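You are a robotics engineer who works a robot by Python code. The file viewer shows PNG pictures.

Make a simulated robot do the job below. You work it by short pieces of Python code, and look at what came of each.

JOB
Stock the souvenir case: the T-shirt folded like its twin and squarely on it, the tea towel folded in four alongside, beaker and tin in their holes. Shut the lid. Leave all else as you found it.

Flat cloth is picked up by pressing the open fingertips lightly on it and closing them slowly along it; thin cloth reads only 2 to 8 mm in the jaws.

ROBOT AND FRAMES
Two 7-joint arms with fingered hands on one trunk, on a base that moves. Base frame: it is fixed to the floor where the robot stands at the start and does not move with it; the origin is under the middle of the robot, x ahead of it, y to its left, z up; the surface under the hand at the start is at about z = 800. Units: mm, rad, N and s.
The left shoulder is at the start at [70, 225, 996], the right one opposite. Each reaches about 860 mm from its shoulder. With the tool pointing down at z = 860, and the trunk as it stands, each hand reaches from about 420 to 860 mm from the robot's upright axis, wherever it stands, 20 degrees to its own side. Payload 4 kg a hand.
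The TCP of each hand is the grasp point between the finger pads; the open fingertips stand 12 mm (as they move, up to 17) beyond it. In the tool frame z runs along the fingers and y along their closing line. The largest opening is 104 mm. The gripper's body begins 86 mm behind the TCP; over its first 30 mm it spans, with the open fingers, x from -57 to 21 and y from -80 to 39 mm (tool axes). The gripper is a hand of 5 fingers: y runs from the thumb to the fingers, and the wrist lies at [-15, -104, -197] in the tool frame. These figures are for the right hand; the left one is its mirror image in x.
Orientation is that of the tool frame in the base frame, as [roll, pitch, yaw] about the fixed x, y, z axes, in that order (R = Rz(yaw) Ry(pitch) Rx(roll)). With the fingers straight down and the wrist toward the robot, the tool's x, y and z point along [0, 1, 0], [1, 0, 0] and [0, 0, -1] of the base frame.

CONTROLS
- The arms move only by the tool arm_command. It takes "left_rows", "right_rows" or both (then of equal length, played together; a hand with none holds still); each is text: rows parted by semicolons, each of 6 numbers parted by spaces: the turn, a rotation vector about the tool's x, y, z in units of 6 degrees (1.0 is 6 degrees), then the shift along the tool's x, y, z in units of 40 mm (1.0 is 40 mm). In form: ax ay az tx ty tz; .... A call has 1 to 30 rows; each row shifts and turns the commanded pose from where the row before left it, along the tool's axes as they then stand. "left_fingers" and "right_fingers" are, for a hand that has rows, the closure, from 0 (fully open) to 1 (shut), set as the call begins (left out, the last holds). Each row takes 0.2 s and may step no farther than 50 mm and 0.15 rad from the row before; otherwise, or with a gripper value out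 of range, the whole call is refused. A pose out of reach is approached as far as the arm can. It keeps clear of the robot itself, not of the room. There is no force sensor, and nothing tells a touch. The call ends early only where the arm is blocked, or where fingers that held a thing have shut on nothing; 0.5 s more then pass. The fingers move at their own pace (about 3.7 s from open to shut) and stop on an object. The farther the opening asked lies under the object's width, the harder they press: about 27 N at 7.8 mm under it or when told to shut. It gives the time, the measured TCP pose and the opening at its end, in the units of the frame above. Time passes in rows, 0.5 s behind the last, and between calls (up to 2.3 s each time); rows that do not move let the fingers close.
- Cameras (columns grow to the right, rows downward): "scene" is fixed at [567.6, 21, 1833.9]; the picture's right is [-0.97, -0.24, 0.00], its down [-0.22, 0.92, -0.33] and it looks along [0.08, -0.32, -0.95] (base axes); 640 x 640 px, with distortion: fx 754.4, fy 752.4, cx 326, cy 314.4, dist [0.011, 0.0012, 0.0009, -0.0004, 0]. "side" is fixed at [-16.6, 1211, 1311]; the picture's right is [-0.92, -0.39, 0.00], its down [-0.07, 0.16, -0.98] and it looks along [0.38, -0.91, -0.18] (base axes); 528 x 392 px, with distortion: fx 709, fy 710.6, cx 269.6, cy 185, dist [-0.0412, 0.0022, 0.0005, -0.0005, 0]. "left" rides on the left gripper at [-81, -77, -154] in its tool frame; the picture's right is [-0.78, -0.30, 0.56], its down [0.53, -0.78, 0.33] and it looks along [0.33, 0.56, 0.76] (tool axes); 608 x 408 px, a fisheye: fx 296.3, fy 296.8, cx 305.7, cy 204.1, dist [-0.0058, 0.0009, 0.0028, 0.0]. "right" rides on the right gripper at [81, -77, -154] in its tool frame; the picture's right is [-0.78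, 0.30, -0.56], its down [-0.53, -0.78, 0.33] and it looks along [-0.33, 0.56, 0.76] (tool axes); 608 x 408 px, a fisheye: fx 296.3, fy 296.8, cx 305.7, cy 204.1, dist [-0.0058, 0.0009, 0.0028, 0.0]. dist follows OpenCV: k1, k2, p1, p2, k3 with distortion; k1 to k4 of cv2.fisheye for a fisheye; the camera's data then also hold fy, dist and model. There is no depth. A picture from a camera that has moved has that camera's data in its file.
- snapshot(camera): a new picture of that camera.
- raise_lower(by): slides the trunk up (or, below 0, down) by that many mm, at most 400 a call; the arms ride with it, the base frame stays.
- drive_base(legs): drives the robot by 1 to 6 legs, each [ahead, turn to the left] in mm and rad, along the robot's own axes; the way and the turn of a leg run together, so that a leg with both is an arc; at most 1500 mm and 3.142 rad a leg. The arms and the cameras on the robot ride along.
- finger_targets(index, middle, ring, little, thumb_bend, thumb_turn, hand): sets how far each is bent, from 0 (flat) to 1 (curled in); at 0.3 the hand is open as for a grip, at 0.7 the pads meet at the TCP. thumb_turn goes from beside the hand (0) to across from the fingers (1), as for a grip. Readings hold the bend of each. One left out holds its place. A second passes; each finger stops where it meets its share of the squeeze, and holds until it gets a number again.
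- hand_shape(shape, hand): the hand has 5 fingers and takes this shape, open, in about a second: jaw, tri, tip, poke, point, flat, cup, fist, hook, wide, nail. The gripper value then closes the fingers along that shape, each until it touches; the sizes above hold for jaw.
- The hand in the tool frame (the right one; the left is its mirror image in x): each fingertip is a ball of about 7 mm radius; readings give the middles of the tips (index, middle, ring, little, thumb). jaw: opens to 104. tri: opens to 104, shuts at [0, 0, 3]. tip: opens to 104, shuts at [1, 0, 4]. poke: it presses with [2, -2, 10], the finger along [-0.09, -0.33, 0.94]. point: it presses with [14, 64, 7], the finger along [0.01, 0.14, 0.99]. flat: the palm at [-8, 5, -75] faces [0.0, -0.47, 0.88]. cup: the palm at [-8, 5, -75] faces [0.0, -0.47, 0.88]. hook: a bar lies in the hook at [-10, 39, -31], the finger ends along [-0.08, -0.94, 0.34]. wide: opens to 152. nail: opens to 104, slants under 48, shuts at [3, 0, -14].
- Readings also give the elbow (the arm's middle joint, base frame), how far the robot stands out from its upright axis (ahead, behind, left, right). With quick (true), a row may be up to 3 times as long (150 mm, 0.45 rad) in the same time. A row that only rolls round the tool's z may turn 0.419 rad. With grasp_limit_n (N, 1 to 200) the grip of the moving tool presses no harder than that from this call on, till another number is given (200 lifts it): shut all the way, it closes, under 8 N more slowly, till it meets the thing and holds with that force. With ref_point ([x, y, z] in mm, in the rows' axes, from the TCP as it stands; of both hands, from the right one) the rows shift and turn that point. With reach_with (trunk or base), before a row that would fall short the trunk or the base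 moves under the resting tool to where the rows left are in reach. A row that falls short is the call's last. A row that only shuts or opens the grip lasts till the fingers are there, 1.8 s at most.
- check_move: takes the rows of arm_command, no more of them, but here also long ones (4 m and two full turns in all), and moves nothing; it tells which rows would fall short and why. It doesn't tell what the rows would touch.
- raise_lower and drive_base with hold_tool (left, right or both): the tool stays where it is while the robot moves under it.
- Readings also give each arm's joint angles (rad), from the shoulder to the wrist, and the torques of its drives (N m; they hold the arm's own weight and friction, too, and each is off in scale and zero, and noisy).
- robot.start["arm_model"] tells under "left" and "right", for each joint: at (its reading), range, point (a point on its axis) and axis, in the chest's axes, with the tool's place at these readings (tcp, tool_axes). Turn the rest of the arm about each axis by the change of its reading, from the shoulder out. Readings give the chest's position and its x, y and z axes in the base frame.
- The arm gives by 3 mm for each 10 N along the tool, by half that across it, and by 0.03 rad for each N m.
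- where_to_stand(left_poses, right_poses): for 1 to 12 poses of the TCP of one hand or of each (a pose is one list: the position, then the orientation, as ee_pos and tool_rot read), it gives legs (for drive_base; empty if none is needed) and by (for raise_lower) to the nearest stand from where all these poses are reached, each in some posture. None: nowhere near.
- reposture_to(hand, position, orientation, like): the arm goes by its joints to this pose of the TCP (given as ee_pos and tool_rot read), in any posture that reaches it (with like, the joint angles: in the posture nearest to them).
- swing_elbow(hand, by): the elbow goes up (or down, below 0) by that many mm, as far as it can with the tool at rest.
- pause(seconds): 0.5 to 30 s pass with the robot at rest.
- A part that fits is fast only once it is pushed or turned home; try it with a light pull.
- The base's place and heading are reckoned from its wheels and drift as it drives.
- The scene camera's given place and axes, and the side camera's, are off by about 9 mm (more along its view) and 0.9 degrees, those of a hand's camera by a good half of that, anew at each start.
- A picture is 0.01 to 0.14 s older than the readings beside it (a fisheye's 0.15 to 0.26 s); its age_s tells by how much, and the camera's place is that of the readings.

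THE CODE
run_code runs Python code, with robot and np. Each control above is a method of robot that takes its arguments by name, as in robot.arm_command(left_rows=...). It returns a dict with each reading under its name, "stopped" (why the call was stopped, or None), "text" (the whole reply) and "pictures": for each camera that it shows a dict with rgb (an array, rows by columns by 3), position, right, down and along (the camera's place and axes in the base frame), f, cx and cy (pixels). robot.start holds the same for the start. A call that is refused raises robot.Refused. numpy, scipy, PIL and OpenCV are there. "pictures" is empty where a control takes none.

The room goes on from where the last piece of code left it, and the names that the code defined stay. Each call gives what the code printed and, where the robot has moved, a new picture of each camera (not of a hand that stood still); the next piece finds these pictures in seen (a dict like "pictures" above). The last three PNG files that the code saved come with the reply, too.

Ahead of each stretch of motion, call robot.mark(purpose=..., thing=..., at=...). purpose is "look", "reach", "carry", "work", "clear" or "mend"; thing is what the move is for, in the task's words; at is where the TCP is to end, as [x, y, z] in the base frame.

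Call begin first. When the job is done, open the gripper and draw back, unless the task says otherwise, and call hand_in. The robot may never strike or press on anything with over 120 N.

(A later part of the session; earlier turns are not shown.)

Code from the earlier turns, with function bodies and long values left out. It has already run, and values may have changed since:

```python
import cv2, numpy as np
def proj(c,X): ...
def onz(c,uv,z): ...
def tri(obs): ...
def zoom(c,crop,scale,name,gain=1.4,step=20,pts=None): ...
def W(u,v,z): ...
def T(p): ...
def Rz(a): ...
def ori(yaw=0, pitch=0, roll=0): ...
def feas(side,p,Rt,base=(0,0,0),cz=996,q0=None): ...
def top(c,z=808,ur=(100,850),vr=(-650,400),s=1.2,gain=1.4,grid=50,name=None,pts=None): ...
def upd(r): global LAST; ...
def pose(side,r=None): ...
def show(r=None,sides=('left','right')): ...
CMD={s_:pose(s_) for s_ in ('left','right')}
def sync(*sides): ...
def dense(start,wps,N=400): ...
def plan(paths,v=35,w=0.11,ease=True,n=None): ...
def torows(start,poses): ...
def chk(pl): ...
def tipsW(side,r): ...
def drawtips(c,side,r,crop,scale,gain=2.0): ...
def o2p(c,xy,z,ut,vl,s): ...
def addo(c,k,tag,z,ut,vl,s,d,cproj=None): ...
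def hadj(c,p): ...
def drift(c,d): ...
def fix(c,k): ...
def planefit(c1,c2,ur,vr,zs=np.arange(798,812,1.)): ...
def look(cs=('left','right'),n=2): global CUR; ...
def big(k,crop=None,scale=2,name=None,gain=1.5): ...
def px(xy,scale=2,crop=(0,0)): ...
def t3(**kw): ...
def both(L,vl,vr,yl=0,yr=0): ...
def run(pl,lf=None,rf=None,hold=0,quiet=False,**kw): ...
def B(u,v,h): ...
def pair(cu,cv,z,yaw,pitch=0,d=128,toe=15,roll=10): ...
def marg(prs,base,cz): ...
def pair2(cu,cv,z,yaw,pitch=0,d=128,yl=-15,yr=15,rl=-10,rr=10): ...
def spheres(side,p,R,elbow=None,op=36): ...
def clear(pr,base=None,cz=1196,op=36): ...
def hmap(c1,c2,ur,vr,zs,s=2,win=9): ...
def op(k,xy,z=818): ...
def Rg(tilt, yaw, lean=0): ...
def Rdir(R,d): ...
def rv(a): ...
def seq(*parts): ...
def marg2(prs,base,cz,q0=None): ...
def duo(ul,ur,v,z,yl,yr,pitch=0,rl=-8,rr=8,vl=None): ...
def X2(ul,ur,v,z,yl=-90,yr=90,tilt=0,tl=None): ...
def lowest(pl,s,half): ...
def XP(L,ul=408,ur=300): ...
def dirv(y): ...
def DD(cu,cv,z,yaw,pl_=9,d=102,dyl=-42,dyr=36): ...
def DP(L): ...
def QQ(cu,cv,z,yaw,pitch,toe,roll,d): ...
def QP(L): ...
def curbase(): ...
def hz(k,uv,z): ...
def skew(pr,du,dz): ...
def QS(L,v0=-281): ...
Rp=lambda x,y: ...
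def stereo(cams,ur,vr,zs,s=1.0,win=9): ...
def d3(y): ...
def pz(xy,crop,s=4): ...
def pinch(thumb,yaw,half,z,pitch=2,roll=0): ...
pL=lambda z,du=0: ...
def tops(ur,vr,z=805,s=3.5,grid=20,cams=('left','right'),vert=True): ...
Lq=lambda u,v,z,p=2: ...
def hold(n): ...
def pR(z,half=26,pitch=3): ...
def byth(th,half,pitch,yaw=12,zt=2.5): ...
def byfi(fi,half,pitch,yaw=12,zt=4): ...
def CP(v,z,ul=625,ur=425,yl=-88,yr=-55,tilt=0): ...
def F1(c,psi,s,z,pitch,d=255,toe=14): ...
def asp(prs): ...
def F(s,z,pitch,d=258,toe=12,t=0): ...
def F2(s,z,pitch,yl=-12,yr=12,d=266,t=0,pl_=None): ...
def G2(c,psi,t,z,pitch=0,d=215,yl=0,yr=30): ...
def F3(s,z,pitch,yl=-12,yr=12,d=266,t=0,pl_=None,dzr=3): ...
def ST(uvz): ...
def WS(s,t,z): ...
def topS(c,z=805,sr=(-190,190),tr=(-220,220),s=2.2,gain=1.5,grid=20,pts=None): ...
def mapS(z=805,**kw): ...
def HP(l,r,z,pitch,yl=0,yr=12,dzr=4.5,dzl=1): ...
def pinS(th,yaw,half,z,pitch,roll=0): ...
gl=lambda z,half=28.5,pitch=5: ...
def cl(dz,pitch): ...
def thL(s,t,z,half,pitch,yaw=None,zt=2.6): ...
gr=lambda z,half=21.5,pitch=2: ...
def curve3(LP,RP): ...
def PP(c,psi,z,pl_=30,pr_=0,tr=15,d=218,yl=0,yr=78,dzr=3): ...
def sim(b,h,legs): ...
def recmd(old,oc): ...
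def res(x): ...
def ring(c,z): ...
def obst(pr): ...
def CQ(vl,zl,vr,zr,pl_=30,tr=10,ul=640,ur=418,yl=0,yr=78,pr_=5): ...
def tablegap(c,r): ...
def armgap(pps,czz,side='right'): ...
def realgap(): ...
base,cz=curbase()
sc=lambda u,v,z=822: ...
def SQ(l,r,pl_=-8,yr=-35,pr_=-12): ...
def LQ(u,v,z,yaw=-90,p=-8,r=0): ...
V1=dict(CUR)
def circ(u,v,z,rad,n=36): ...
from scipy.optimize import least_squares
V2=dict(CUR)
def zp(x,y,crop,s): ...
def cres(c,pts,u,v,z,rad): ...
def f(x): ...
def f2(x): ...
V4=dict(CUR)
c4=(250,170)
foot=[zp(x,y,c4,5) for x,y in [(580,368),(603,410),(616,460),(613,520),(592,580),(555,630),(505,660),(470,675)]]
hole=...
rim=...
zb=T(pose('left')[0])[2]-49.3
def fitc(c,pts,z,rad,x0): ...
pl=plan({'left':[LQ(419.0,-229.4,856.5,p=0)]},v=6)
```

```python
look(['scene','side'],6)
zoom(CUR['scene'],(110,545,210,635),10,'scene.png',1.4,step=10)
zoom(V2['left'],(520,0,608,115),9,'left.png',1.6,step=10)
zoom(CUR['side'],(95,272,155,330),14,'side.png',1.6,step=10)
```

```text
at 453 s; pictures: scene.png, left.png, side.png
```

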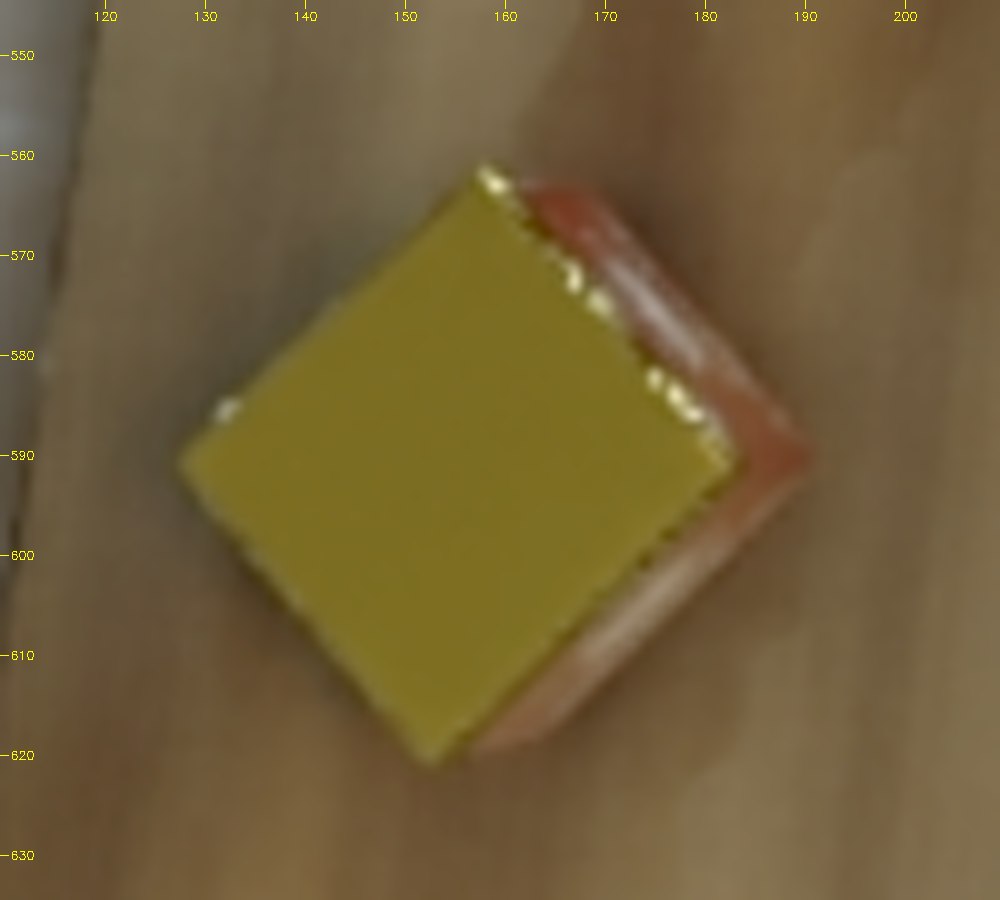

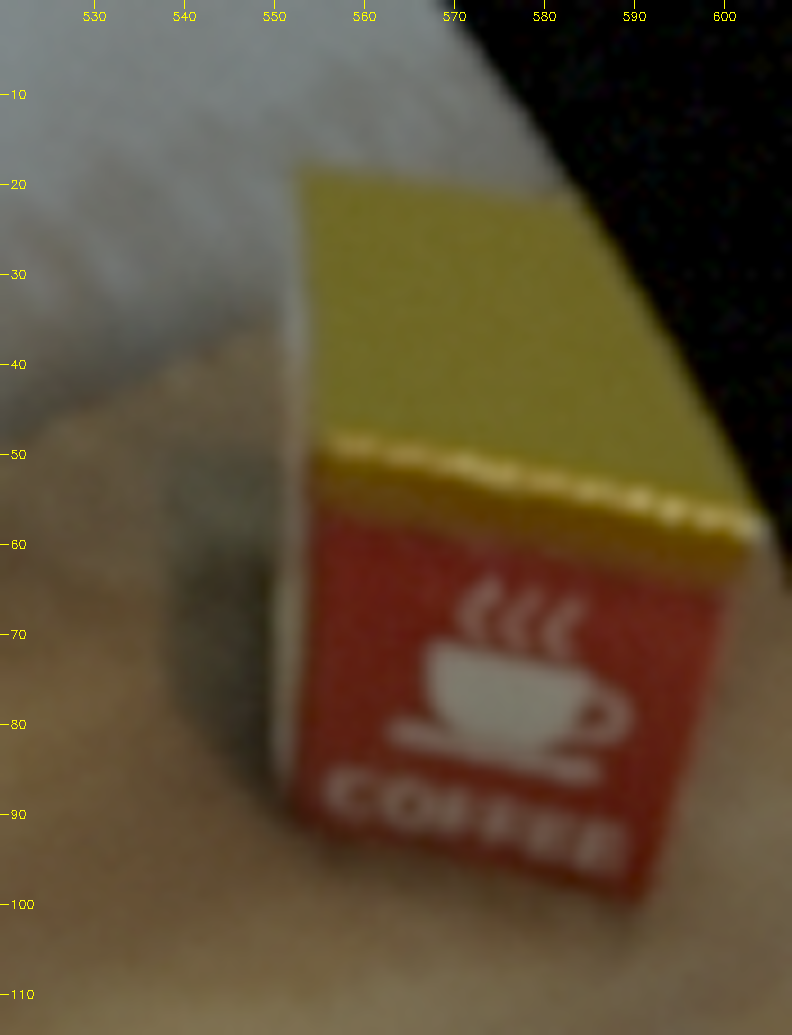

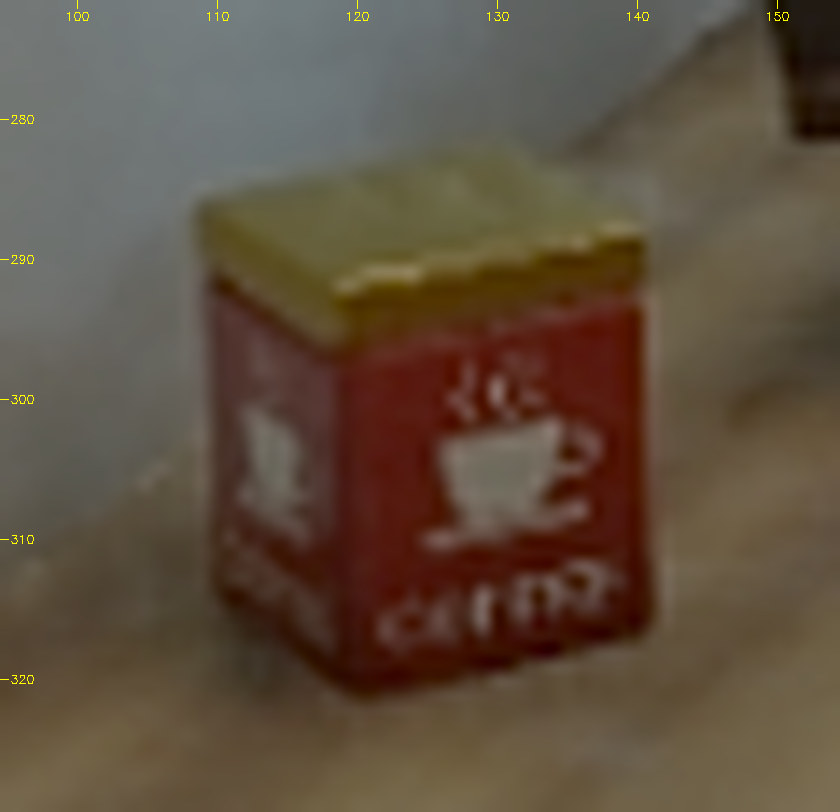

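```python
cS=(110,545); cL=(520,0); cD=(95,272); c1b=(245,130)
obs={'far':[(CUR['scene'],zp(175,462,cS,10)),(V2['left'],zp(297,165,cL,9)),(CUR['side'],zp(192,203,cD,14)),(V1['left'],zp(100,255,c1b,10))],
 'left':[(CUR['scene'],zp(430,772,cS,10)),(V2['left'],zp(315,440,cL,9)),(CUR['side'],zp(338,285,cD,14))],
 'near':[(CUR['scene'],zp(740,462,cS,10)),(V2['left'],zp(768,522,cL,9)),(CUR['side'],zp(650,228,cD,14))],
 'right':[(CUR['scene'],zp(485,160,cS,10)),(CUR['side'],zp(500,148,cD,14)),(V1['left'],zp(395,122,c1b,10))]}
C={}
for k,o in obs.items():
    X,e=tri(o); C[k]=T(X); print(k,T(X).round(1),e,' scene only',T(onz(*o[0],861)).round(1))
cc=np.mean(list(C.values()),0); print('centre',cc.round(1))
ks=['far','left','near','right']
Cs={k:T(onz(*obs[k][0],861)) for k in ks}
for D in (C,Cs):
  for a,b in zip(ks,ks[1:]+ks[:1]):
    d=D[b]-D[a]; print(a,b,np.hypot(d[0],d[1]).round(1),(np.degrees(np.arctan2(d[1],d[0]))%90).round(1))
print('foot near',T(onz(V1['left'],zp(650,640,c1b,10),801.5)),T(onz(V2['left'],zp(645,905,cL,9),801.5)),'foot right',T(onz(V1['left'],zp(655,345,c1b,10),801.5)))
print('wall',T(onz(CUR['scene'],zp(18,520,cS,10),801.5)),T(onz(CUR['scene'],zp(95,50,cS,10),801.5)),T(onz(V2['left'],zp(100,400,cL,9),801.5)),T(onz(V1['left'],(310,115),801.5)))
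```

```text
far [802.  -53.6 864.5] [2.1, 0.4, 0.5, 2.4]  scene only [803.1 -55.5 861. ]
left [767.3 -23.6 865.1] [0.4, 0.8, 0.4]  scene only [767.8 -23.6 861. ]
near [736.2 -60.  864.2] [0.8, 1.4, 0.7]  scene only [735.9 -59.9 861. ]
right [771.2 -90.2 863.5] [1.7, 0.4, 1.5]  scene only [771.2 -91.9 861. ]
centre [769.2 -56.9 864.3]
far left 45.9 49.2
left near 47.9 49.6
near right 46.2 49.2
right far 47.9 50.0
far left 47.6 47.9
left near 48.3 48.8
near right 47.6 47.8
right far 48.4 48.7
foot near [740.49585689 -57.35626008 801.5       ] [740.80230012 -61.31236216 801.5       ] foot right [773.44491397 -87.14862836 801.5       ]
wall [836.41355002 -45.65891927 801.5       ] [ 835.87164911 -102.4683805   801.5       ] [839.01378443 -53.95652876 801.5       ] [ 839.43557044 -144.91358502  801.5       ]
at 453 s; pictures: none, as the robot has not moved
```

```python
for ro in (10,-10): print(ro,T(ori(-41.3,0,ro)[:,2]).round(3))
RO=10 if T(ori(-41.3,0,10)[:,2])[0]>0 else -10
print('RO',RO)
up=plan({'left':[LQ(419,-229,893,p=0)]},v=14,ease=False)
wp=[LQ(440,-210,915,yaw=-88,p=0,r=RO*.1),LQ(565,-95,922,yaw=-68,p=0,r=RO*.5),LQ(700,-45,915,yaw=-48,p=0,r=RO*.9),LQ(765,-54,896,yaw=-41.3,p=0,r=RO)]
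pl=seq(({'left':[LQ(419,-229,893,p=0)]},dict(v=14,ease=False)),({'left':wp},dict(v=36)))
print(chk(pl)[:40],len(pl['left']),marg([{'left':p} for p in pl['left'][::2]],base,cz).round(2))
robot.mark(purpose='clear',thing='beaker',at=[float(x) for x in W(419,-229,893).round(0)])
r=run({'left':[CMD['left']]*3},lf=0.28,quiet=True)
print(r['left_width'],r['left_fingertips'])
n0=len(up['left'])
r=run({'left':pl['left'][:n0]},quiet=True)
robot.mark(purpose='reach',thing='tin',at=[float(x) for x in W(769.5,-57.3,851.5).round(0)])
r=run({'left':pl['left'][n0:]})
look(['left','side','scene'],3)
big('left',None,2,'left.png'); zoom(CUR['side'],(60,200,220,340),6,'side.png',1.8,step=10)
```

```text
10 [ 0.115  0.13  -0.985]
-10 [-0.115 -0.13  -0.985]
RO 10
every row is in reach
left fingertips at 18 [0.29 0.25 0.22 0.25 0.32 0.43 0.59 0.76 0.98]
75.0 [[-7.5, 43.9, 3.6], [8.8, 44.0, 4.4], [24.8, -6.7, -55.7], [36.0, -8.0, -62.0], [0.8, -45.6, 3.5]]
t 459.8 stopped None base [16.2, -120.3, -0.571] chest [19.7, -117.7, 1252.1]
left uvz [764.4 -55.5 896.4] yaw/pitch/roll [-41.3  -0.2   9.6] w 75.0 q [0.466, 1.379, -0.771, 1.491, 1.105, -0.651, 0.22]
    tips [[-7.5, 43.9, 3.6], [8.8, 44.0, 4.4], [24.8, -6.7, -55.7], [36.0, -8.0, -62.0], [0.8, -45.6, 3.5]] tq [8.61, 14.17, 6.32, 0.39, -0.31, 0.82, 0.2]
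   err left [-0.6 -1.5 -2.4] [-0.22  0.37  0.02]
at 460 s; pictures: scene, left, side, left.png, side.png
```

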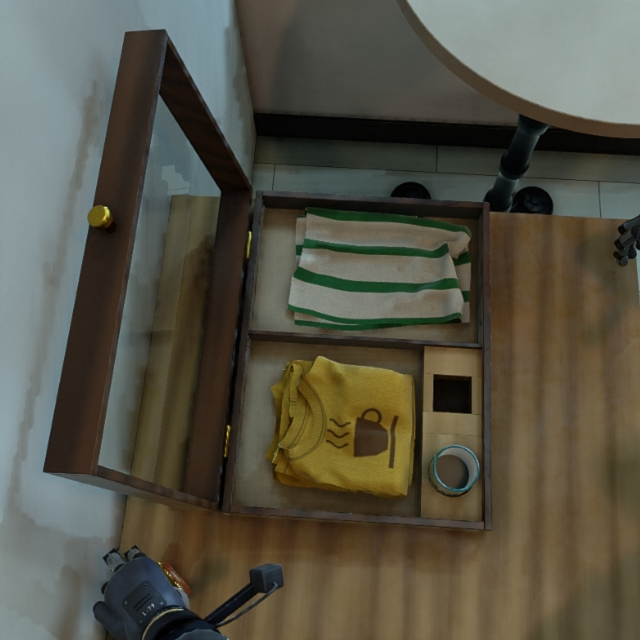

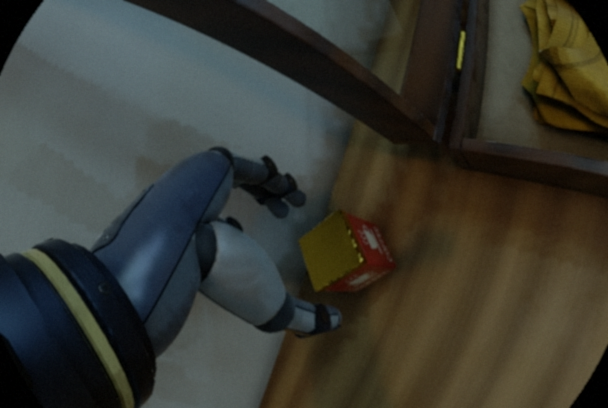

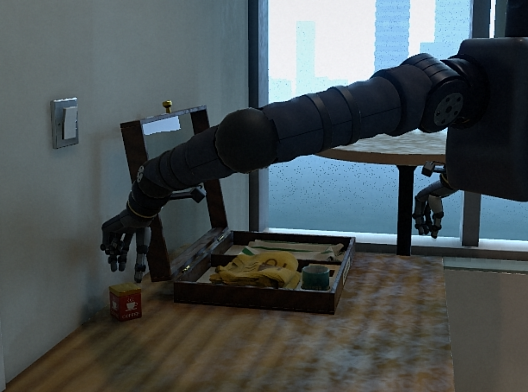

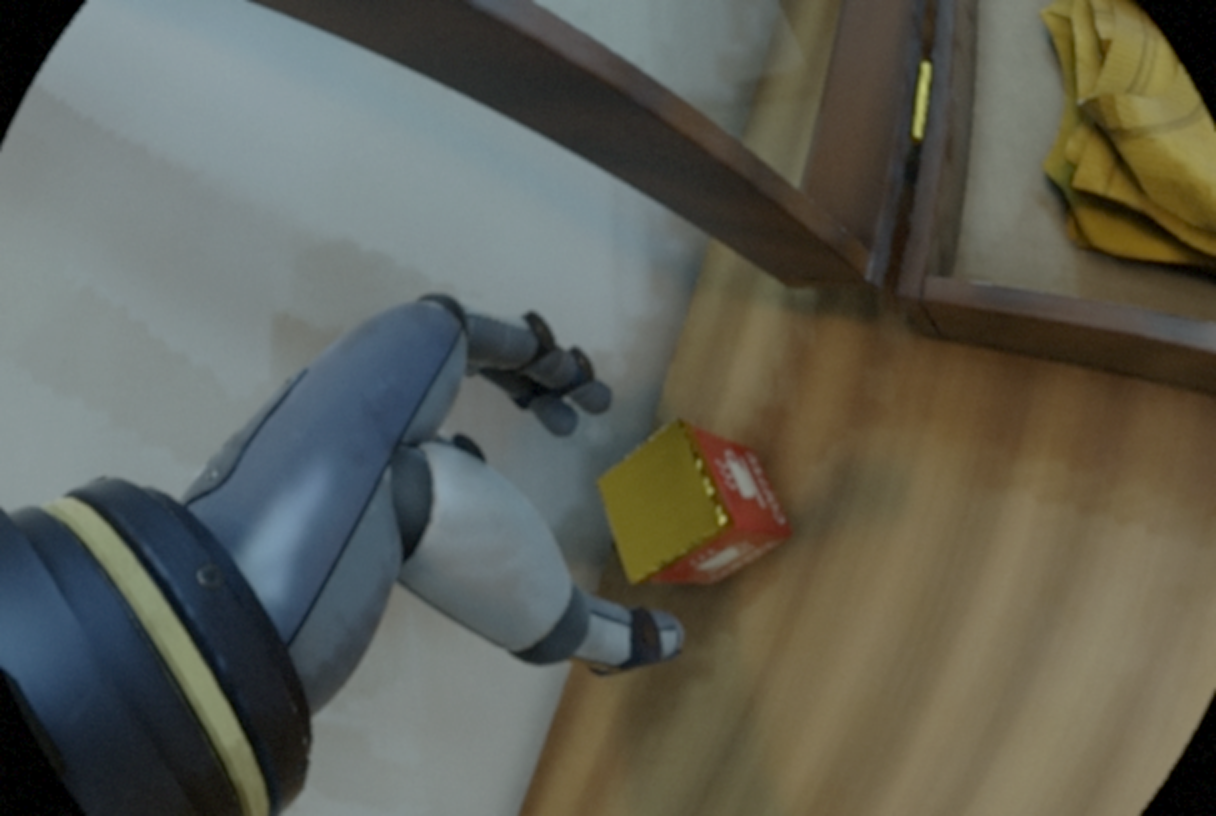

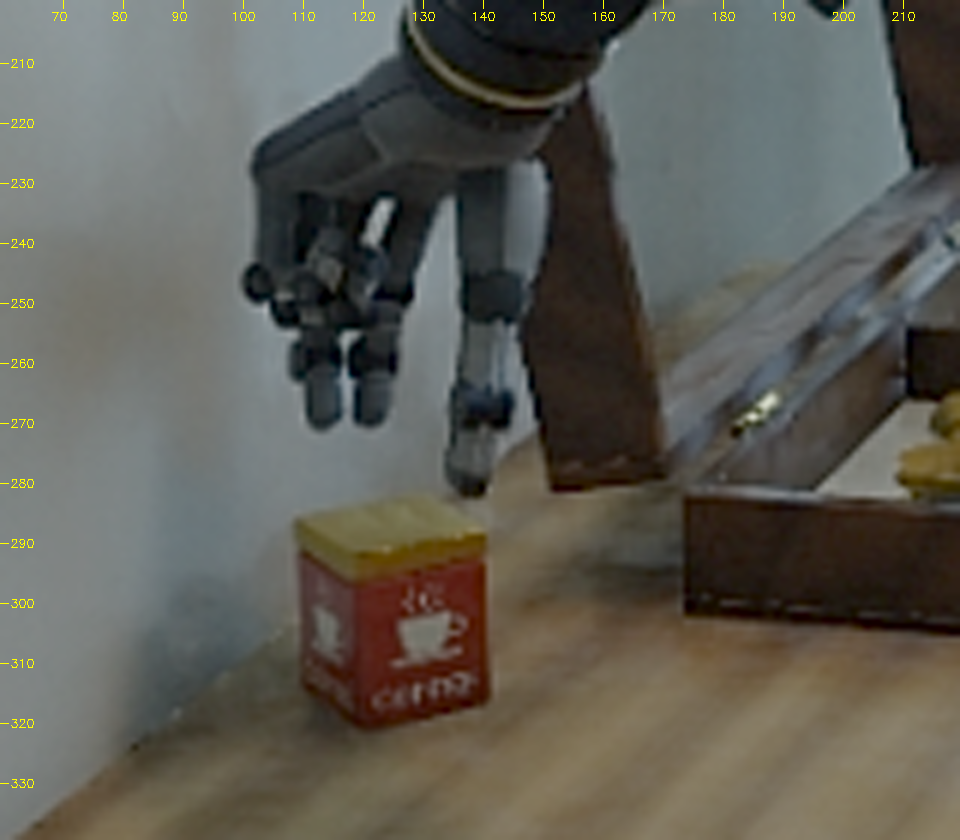

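```python
V5=dict(CUR)
def sq(u,v,z,a,yaw): return np.array([W(u+a/2*np.sqrt(2)*np.cos(np.radians(yaw+45+90*k)),v+a/2*np.sqrt(2)*np.sin(np.radians(yaw+45+90*k)),z) for k in range(4)])
pts=np.r_[proj(CUR['left'],sq(769.5,-57.3,864.3,47.5,-41.3)),proj(CUR['left'],sq(769.5,-57.3,801.5,46,-41.3))]
zoom(CUR['left'],(285,195,410,305),8,'left.png',1.7,pts=pts,step=10)
```

```text
at 460 s; pictures: left.png
```

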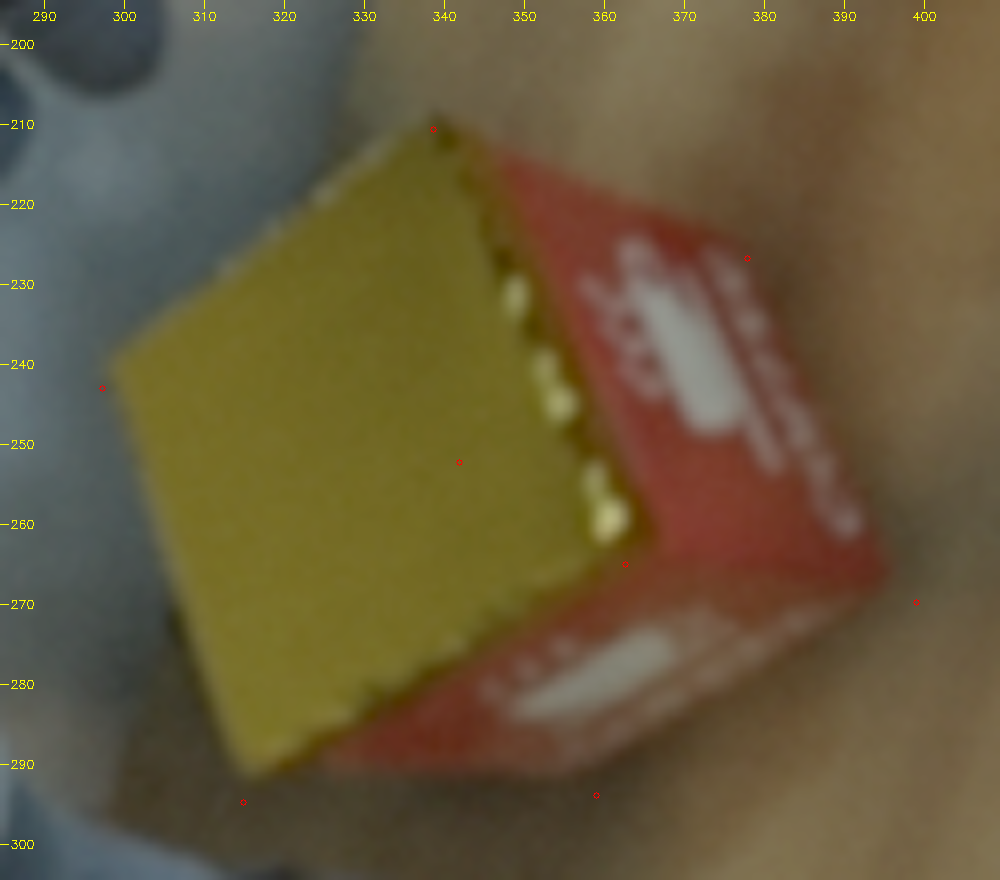

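```python
c5=(285,195)
o_top=np.array([zp(x,y,c5,8) for x,y in [(105,362),(250,783),(618,540),(438,112)]])
o_ft=np.array([zp(x,y,c5,8) for x,y in [(560,775),(892,578),(738,235)]])
def f(x):
    u,v,yw,a,b=x
    return np.r_[(proj(V5['left'],sq(u,v,864.3,a,yw))-o_top).ravel(),(proj(V5['left'],sq(u,v,801.5,b,yw))[1:]-o_ft).ravel()]
s=least_squares(f,[769.5,-57.3,-41.3,47.5,46]); print(s.x.round(1),np.abs(s.fun).max().round(1))
tu,tv,tyw=s.x[:3]; tyw=(tyw-41.3)/2
# grip centre lies 2.5 mm toward the thumb; the tips stand 0.6 mm toward +x of the TCP
g=np.array([tu,tv])+2.0*dirv(tyw)-0.8*dirv(tyw+90)
print(g,tyw)
pl=plan({'left':[LQ(g[0]+0.6,g[1]+1.4,880,yaw=tyw,p=0,r=10.4),LQ(g[0]+0.6,g[1]+1.4,851,yaw=tyw,p=0,r=10.4)]},v=14)
r=run(pl,lf=0.37)
r=run({'left':[CMD['left']]*3},lf=1.0,grasp_limit_n=14)
look(['left','side'],3)
zoom(CUR['left'],(250,170,410,330),6,'left.png',1.7); zoom(CUR['side'],(60,200,220,340),6,'side.png',1.8,step=10)
```

```text
[771.4 -59.2 -42.2  47.5  45.9] 3.2
[772.3976948  -61.09245483] -41.72508646959295
t 461.3 stopped None base [16.2, -120.3, -0.571] chest [19.8, -117.7, 1252.1]
left uvz [772.5 -60.6 851.8] yaw/pitch/roll [-41.8  -0.2  10.3] w 66.0 q [0.494, 1.283, -0.841, 1.375, 1.058, -0.585, 0.194]
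    tips [[-8.3, 40.3, 3.7], [9.6, 39.6, 4.2], [24.8, -6.7, -55.7], [36.0, -8.0, -62.0], [-0.1, -41.4, 2.4]] tq [8.97, 12.71, 5.74, 0.22, -0.2, 0.72, 0.22]
   err left [-0.5 -0.9 -2. ] [ 0.03  0.22 -0.07]
t 463.4 stopped None base [16.2, -120.3, -0.571] chest [19.8, -117.7, 1252.1]
left uvz [772.5 -60.3 851.3] yaw/pitch/roll [-41.8  -0.2  10.3] w 41.8 q [0.492, 1.283, -0.841, 1.375, 1.056, -0.585, 0.195]
    tips [[-9.6, 28.3, 5.3], [8.0, 27.4, 4.3], [23.9, -7.0, -63.9], [35.9, -7.7, -67.8], [0.4, -30.3, 2.4]] tq [10.11, 13.46, 6.22, 0.37, -0.12, 0.78, 0.17]
   err left [-0.5 -0.6 -2.5] [ 0.03  0.22 -0.07]
at 463 s; pictures: scene, left, side, left.png, side.png
```

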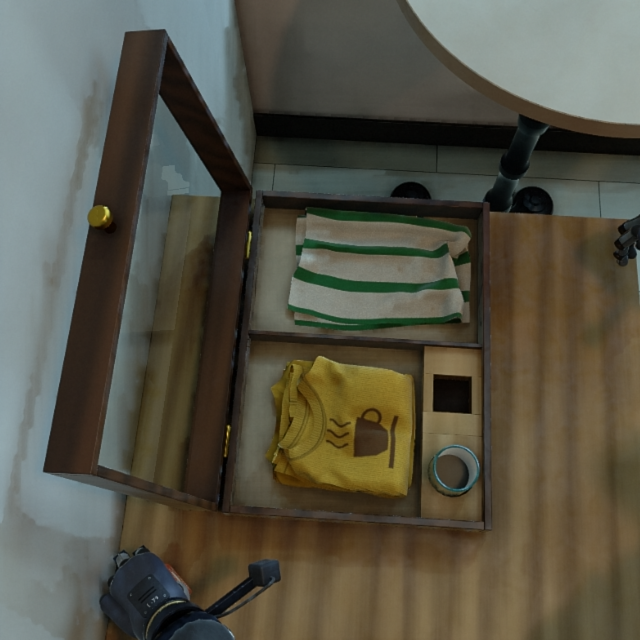

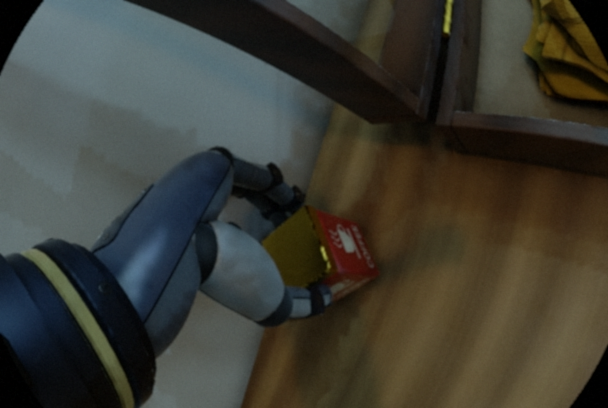

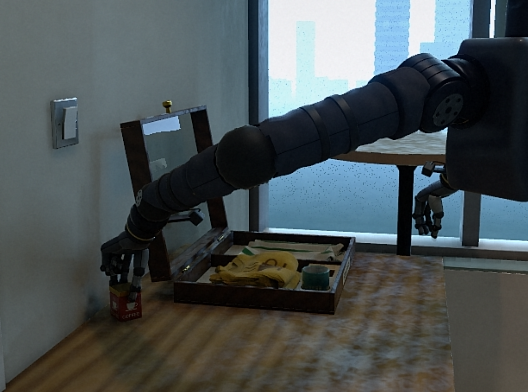

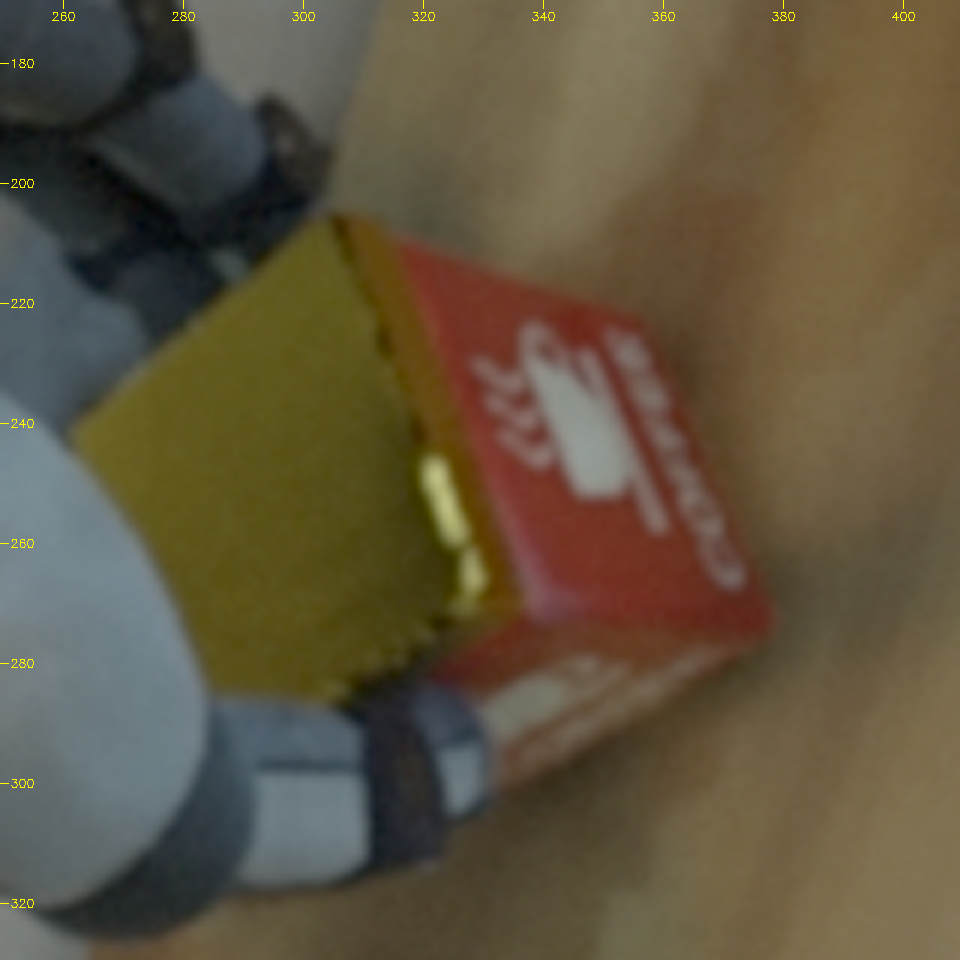

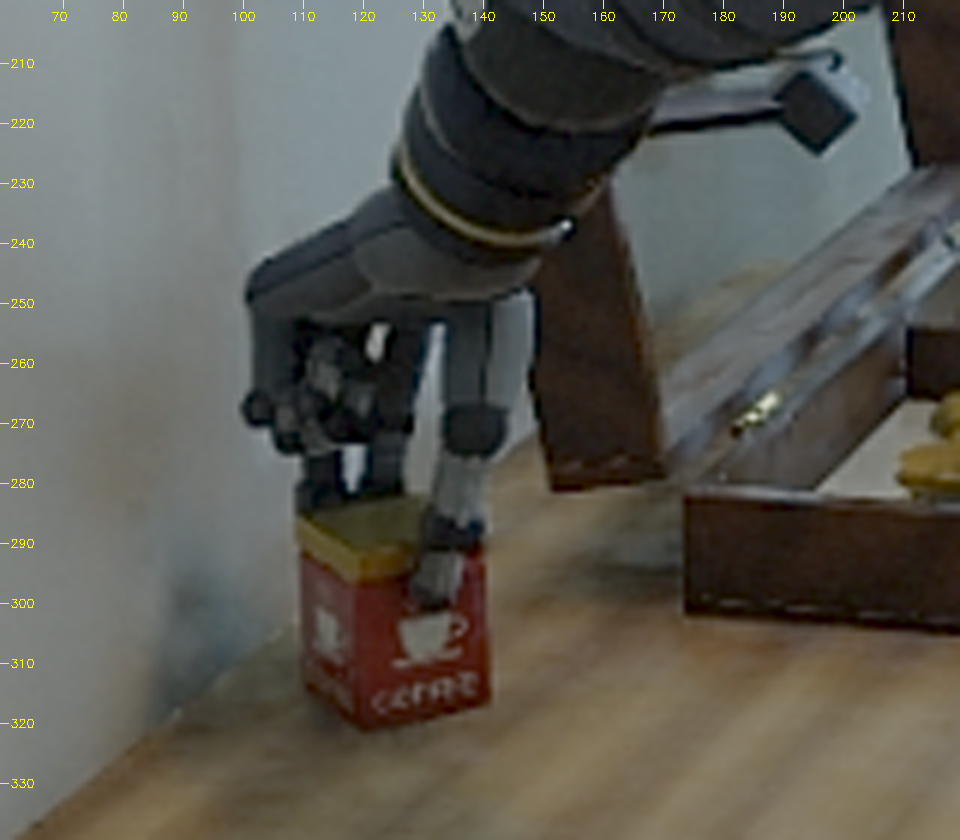

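```python
V6=dict(CUR); PV6=pose('left')
wp=[LQ(767,-58,885,yaw=-42,p=0,r=10.4),LQ(690,-62,930,yaw=-50,p=0,r=10.4),LQ(545,-195,945,yaw=-72,p=0,r=10.4),LQ(432,-316,932,yaw=-88,p=0,r=10.4),LQ(416,-330.2,900,yaw=-90,p=0,r=10.4)]
pl=plan({'left':wp},v=32)
print(chk(pl)[:40],len(pl['left']),marg([{'left':p} for p in pl['left'][::2]],base,cz).round(2),clear({'left':wp[-1],'right':CMD['right']},base,cz,30))
robot.mark(purpose='carry',thing='tin',at=[float(x) for x in W(415,-331,859).round(0)])
r=run(pl)
look(['left','side','scene'],3)
zoom(CUR['left'],(250,170,410,330),6,'left.png',1.7); zoom(CUR['side'],(270,200,370,320),8,'side.png',1.8,step=10)
```

```text
every row is in reach
left fingertips at 20 [1.12 0.96 0.71 0.56 0.44 0.35 0.29 0.26 0.27 0.31] (128, 0, 0)
t 467.9 stopped None base [16.2, -120.3, -0.571] chest [19.7, -117.9, 1252.0]
left uvz [ 416.1 -331.2  900.7] yaw/pitch/roll [-89.9   0.1  10.4] w 41.8 q [0.59, 0.846, -0.99, 2.176, 0.606, -1.129, 0.278]
    tips [[-9.6, 28.3, 5.3], [8.0, 27.4, 4.3], [25.1, -4.5, -66.5], [36.8, -4.7, -70.3], [-1.1, -29.7, 2.8]] tq [10.23, 4.32, 4.55, 3.45, -0.41, 0.8, 0.13]
   err left [ 0.1 -1.  -2.1] [-0.08 -0.04  0.08]
at 468 s; pictures: scene, left, side, left.png, side.png
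```

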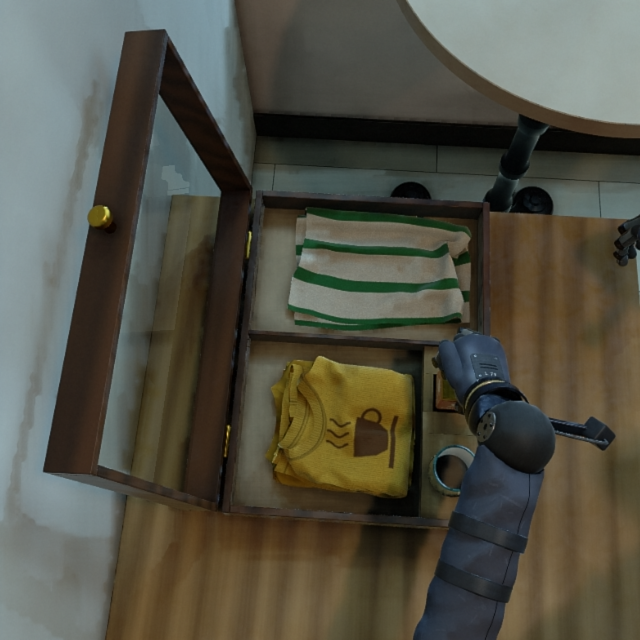

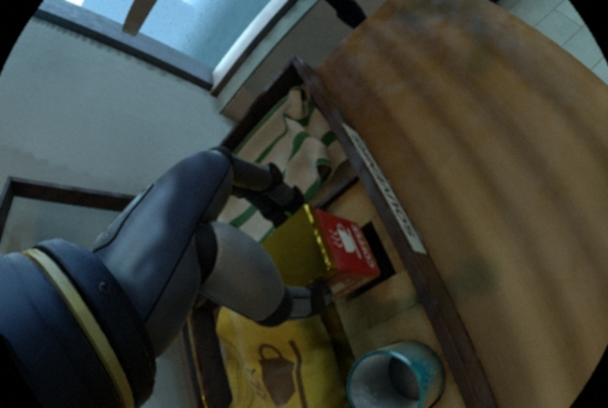

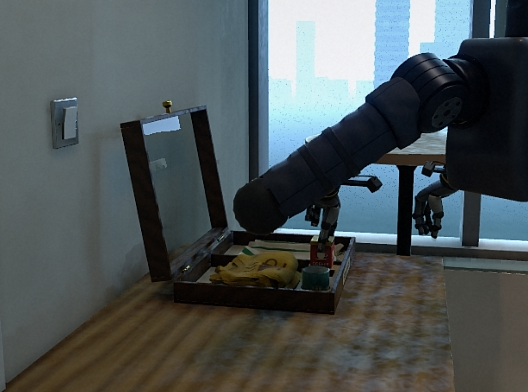

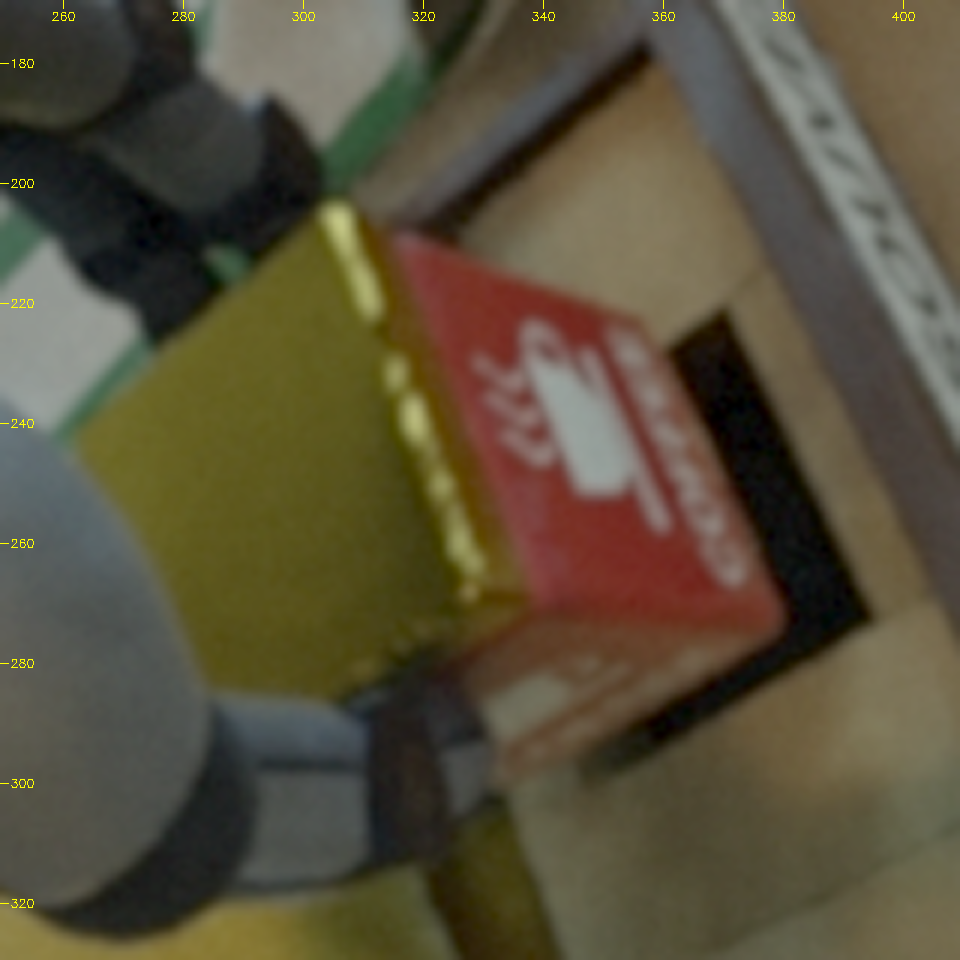

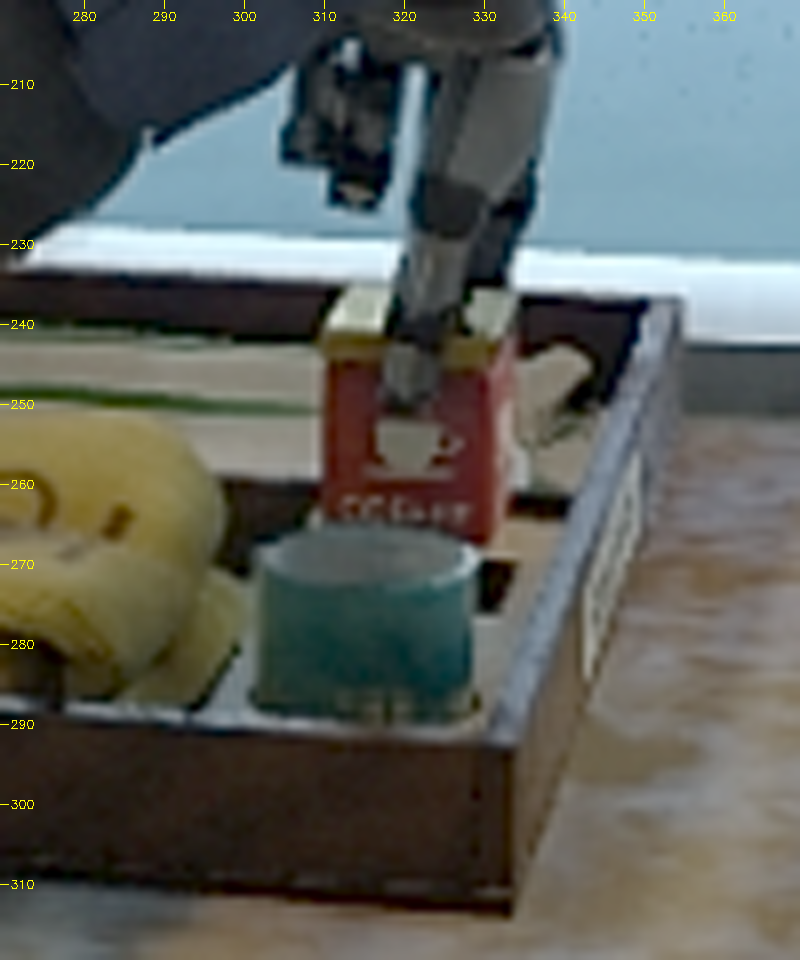

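```python
V7=dict(CUR); c7=(250,170); zb=T(pose('left')[0])[2]-49.8
hzz=lambda x,y,z:T(onz(V7['left'],zp(x,y,c7,6),z))[:2].round(1)
print('tin front',[hzz(x,y,zb) for x,y in [(650,328),(668,360),(720,470),(778,590)]])
print('tin left',[hzz(x,y,zb) for x,y in [(750,652),(620,720),(510,778)]])
print('tin top',[hzz(x,y,zb+62.8) for x,y in [(75,440),(330,200),(478,598),(340,690)]])
print('hole front',[hzz(x,y,834) for x,y in [(726,310),(800,465),(874,620)]])
print('hole left',[hzz(x,y,834) for x,y in [(874,620),(730,703),(590,782)]],'hole right',hzz(672,355,834))
print(T(np.array(LAST['left_elbow'],float)))
zoom(CUR['scene'],(410,350,500,440),10,'scene.png',1.6,step=10)
```

```text
tin front [array([ 393. , -350.3]), array([ 392.6, -344.9]), array([ 392.4, -327.9]), array([ 392. , -310.2])]
tin left [array([ 398.8, -305.3]), array([ 419.6, -306.5]), array([ 438.9, -307.2])]
tin top [array([ 437.2, -349.3]), array([ 391.1, -351.1]), array([ 391.2, -304. ]), array([ 410.2, -303.8])]
hole front [array([ 389.1, -354.5]), array([ 389.2, -329. ]), array([ 389. , -305.2])]
hole left [array([ 389. , -305.2]), array([ 412.9, -305.8]), array([ 438.1, -306. ])] hole right [ 399.5 -353.9]
[ 464.37513708   74.6239376  1066.        ]
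at 468 s; pictures: scene.png
```

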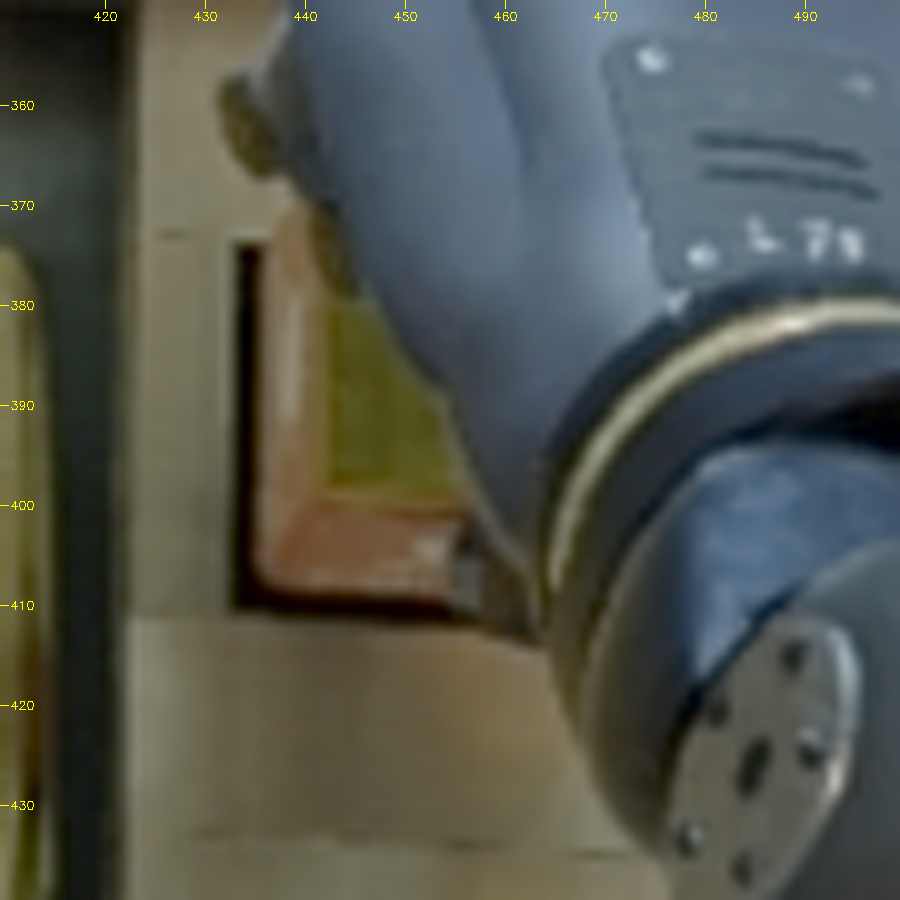

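```python
pl=plan({'left':[LQ(414.9,-332.1,892,yaw=-89.7,p=0,r=10.4),LQ(414.9,-332.1,877,yaw=-89.7,p=0,r=10.4)]},v=5)
r=run(pl)
look(['left','side','scene'],3)
zoom(CUR['left'],(250,170,410,330),6,'left.png',1.7); zoom(CUR['scene'],(410,350,500,440),10,'scene.png',1.6,step=10)
```

```text
t 469.6 stopped None base [16.2, -120.3, -0.571] chest [19.7, -117.9, 1252.0]
left uvz [ 414.1 -332.9  878.2] yaw/pitch/roll [-89.9   0.2  10.3] w 41.8 q [0.553, 0.831, -1.009, 2.136, 0.557, -1.082, 0.274]
    tips [[-9.6, 28.3, 5.3], [8.0, 27.4, 4.3], [25.1, -4.5, -66.5], [36.8, -4.7, -70.3], [-1.1, -29.7, 2.8]] tq [10.42, 4.94, 4.76, 3.61, -0.29, 0.87, 0.05]
   err left [-0.8 -0.8 -1.6] [-0.22  0.05 -0.18]
at 470 s; pictures: scene, left, side, left.png, scene.png
```

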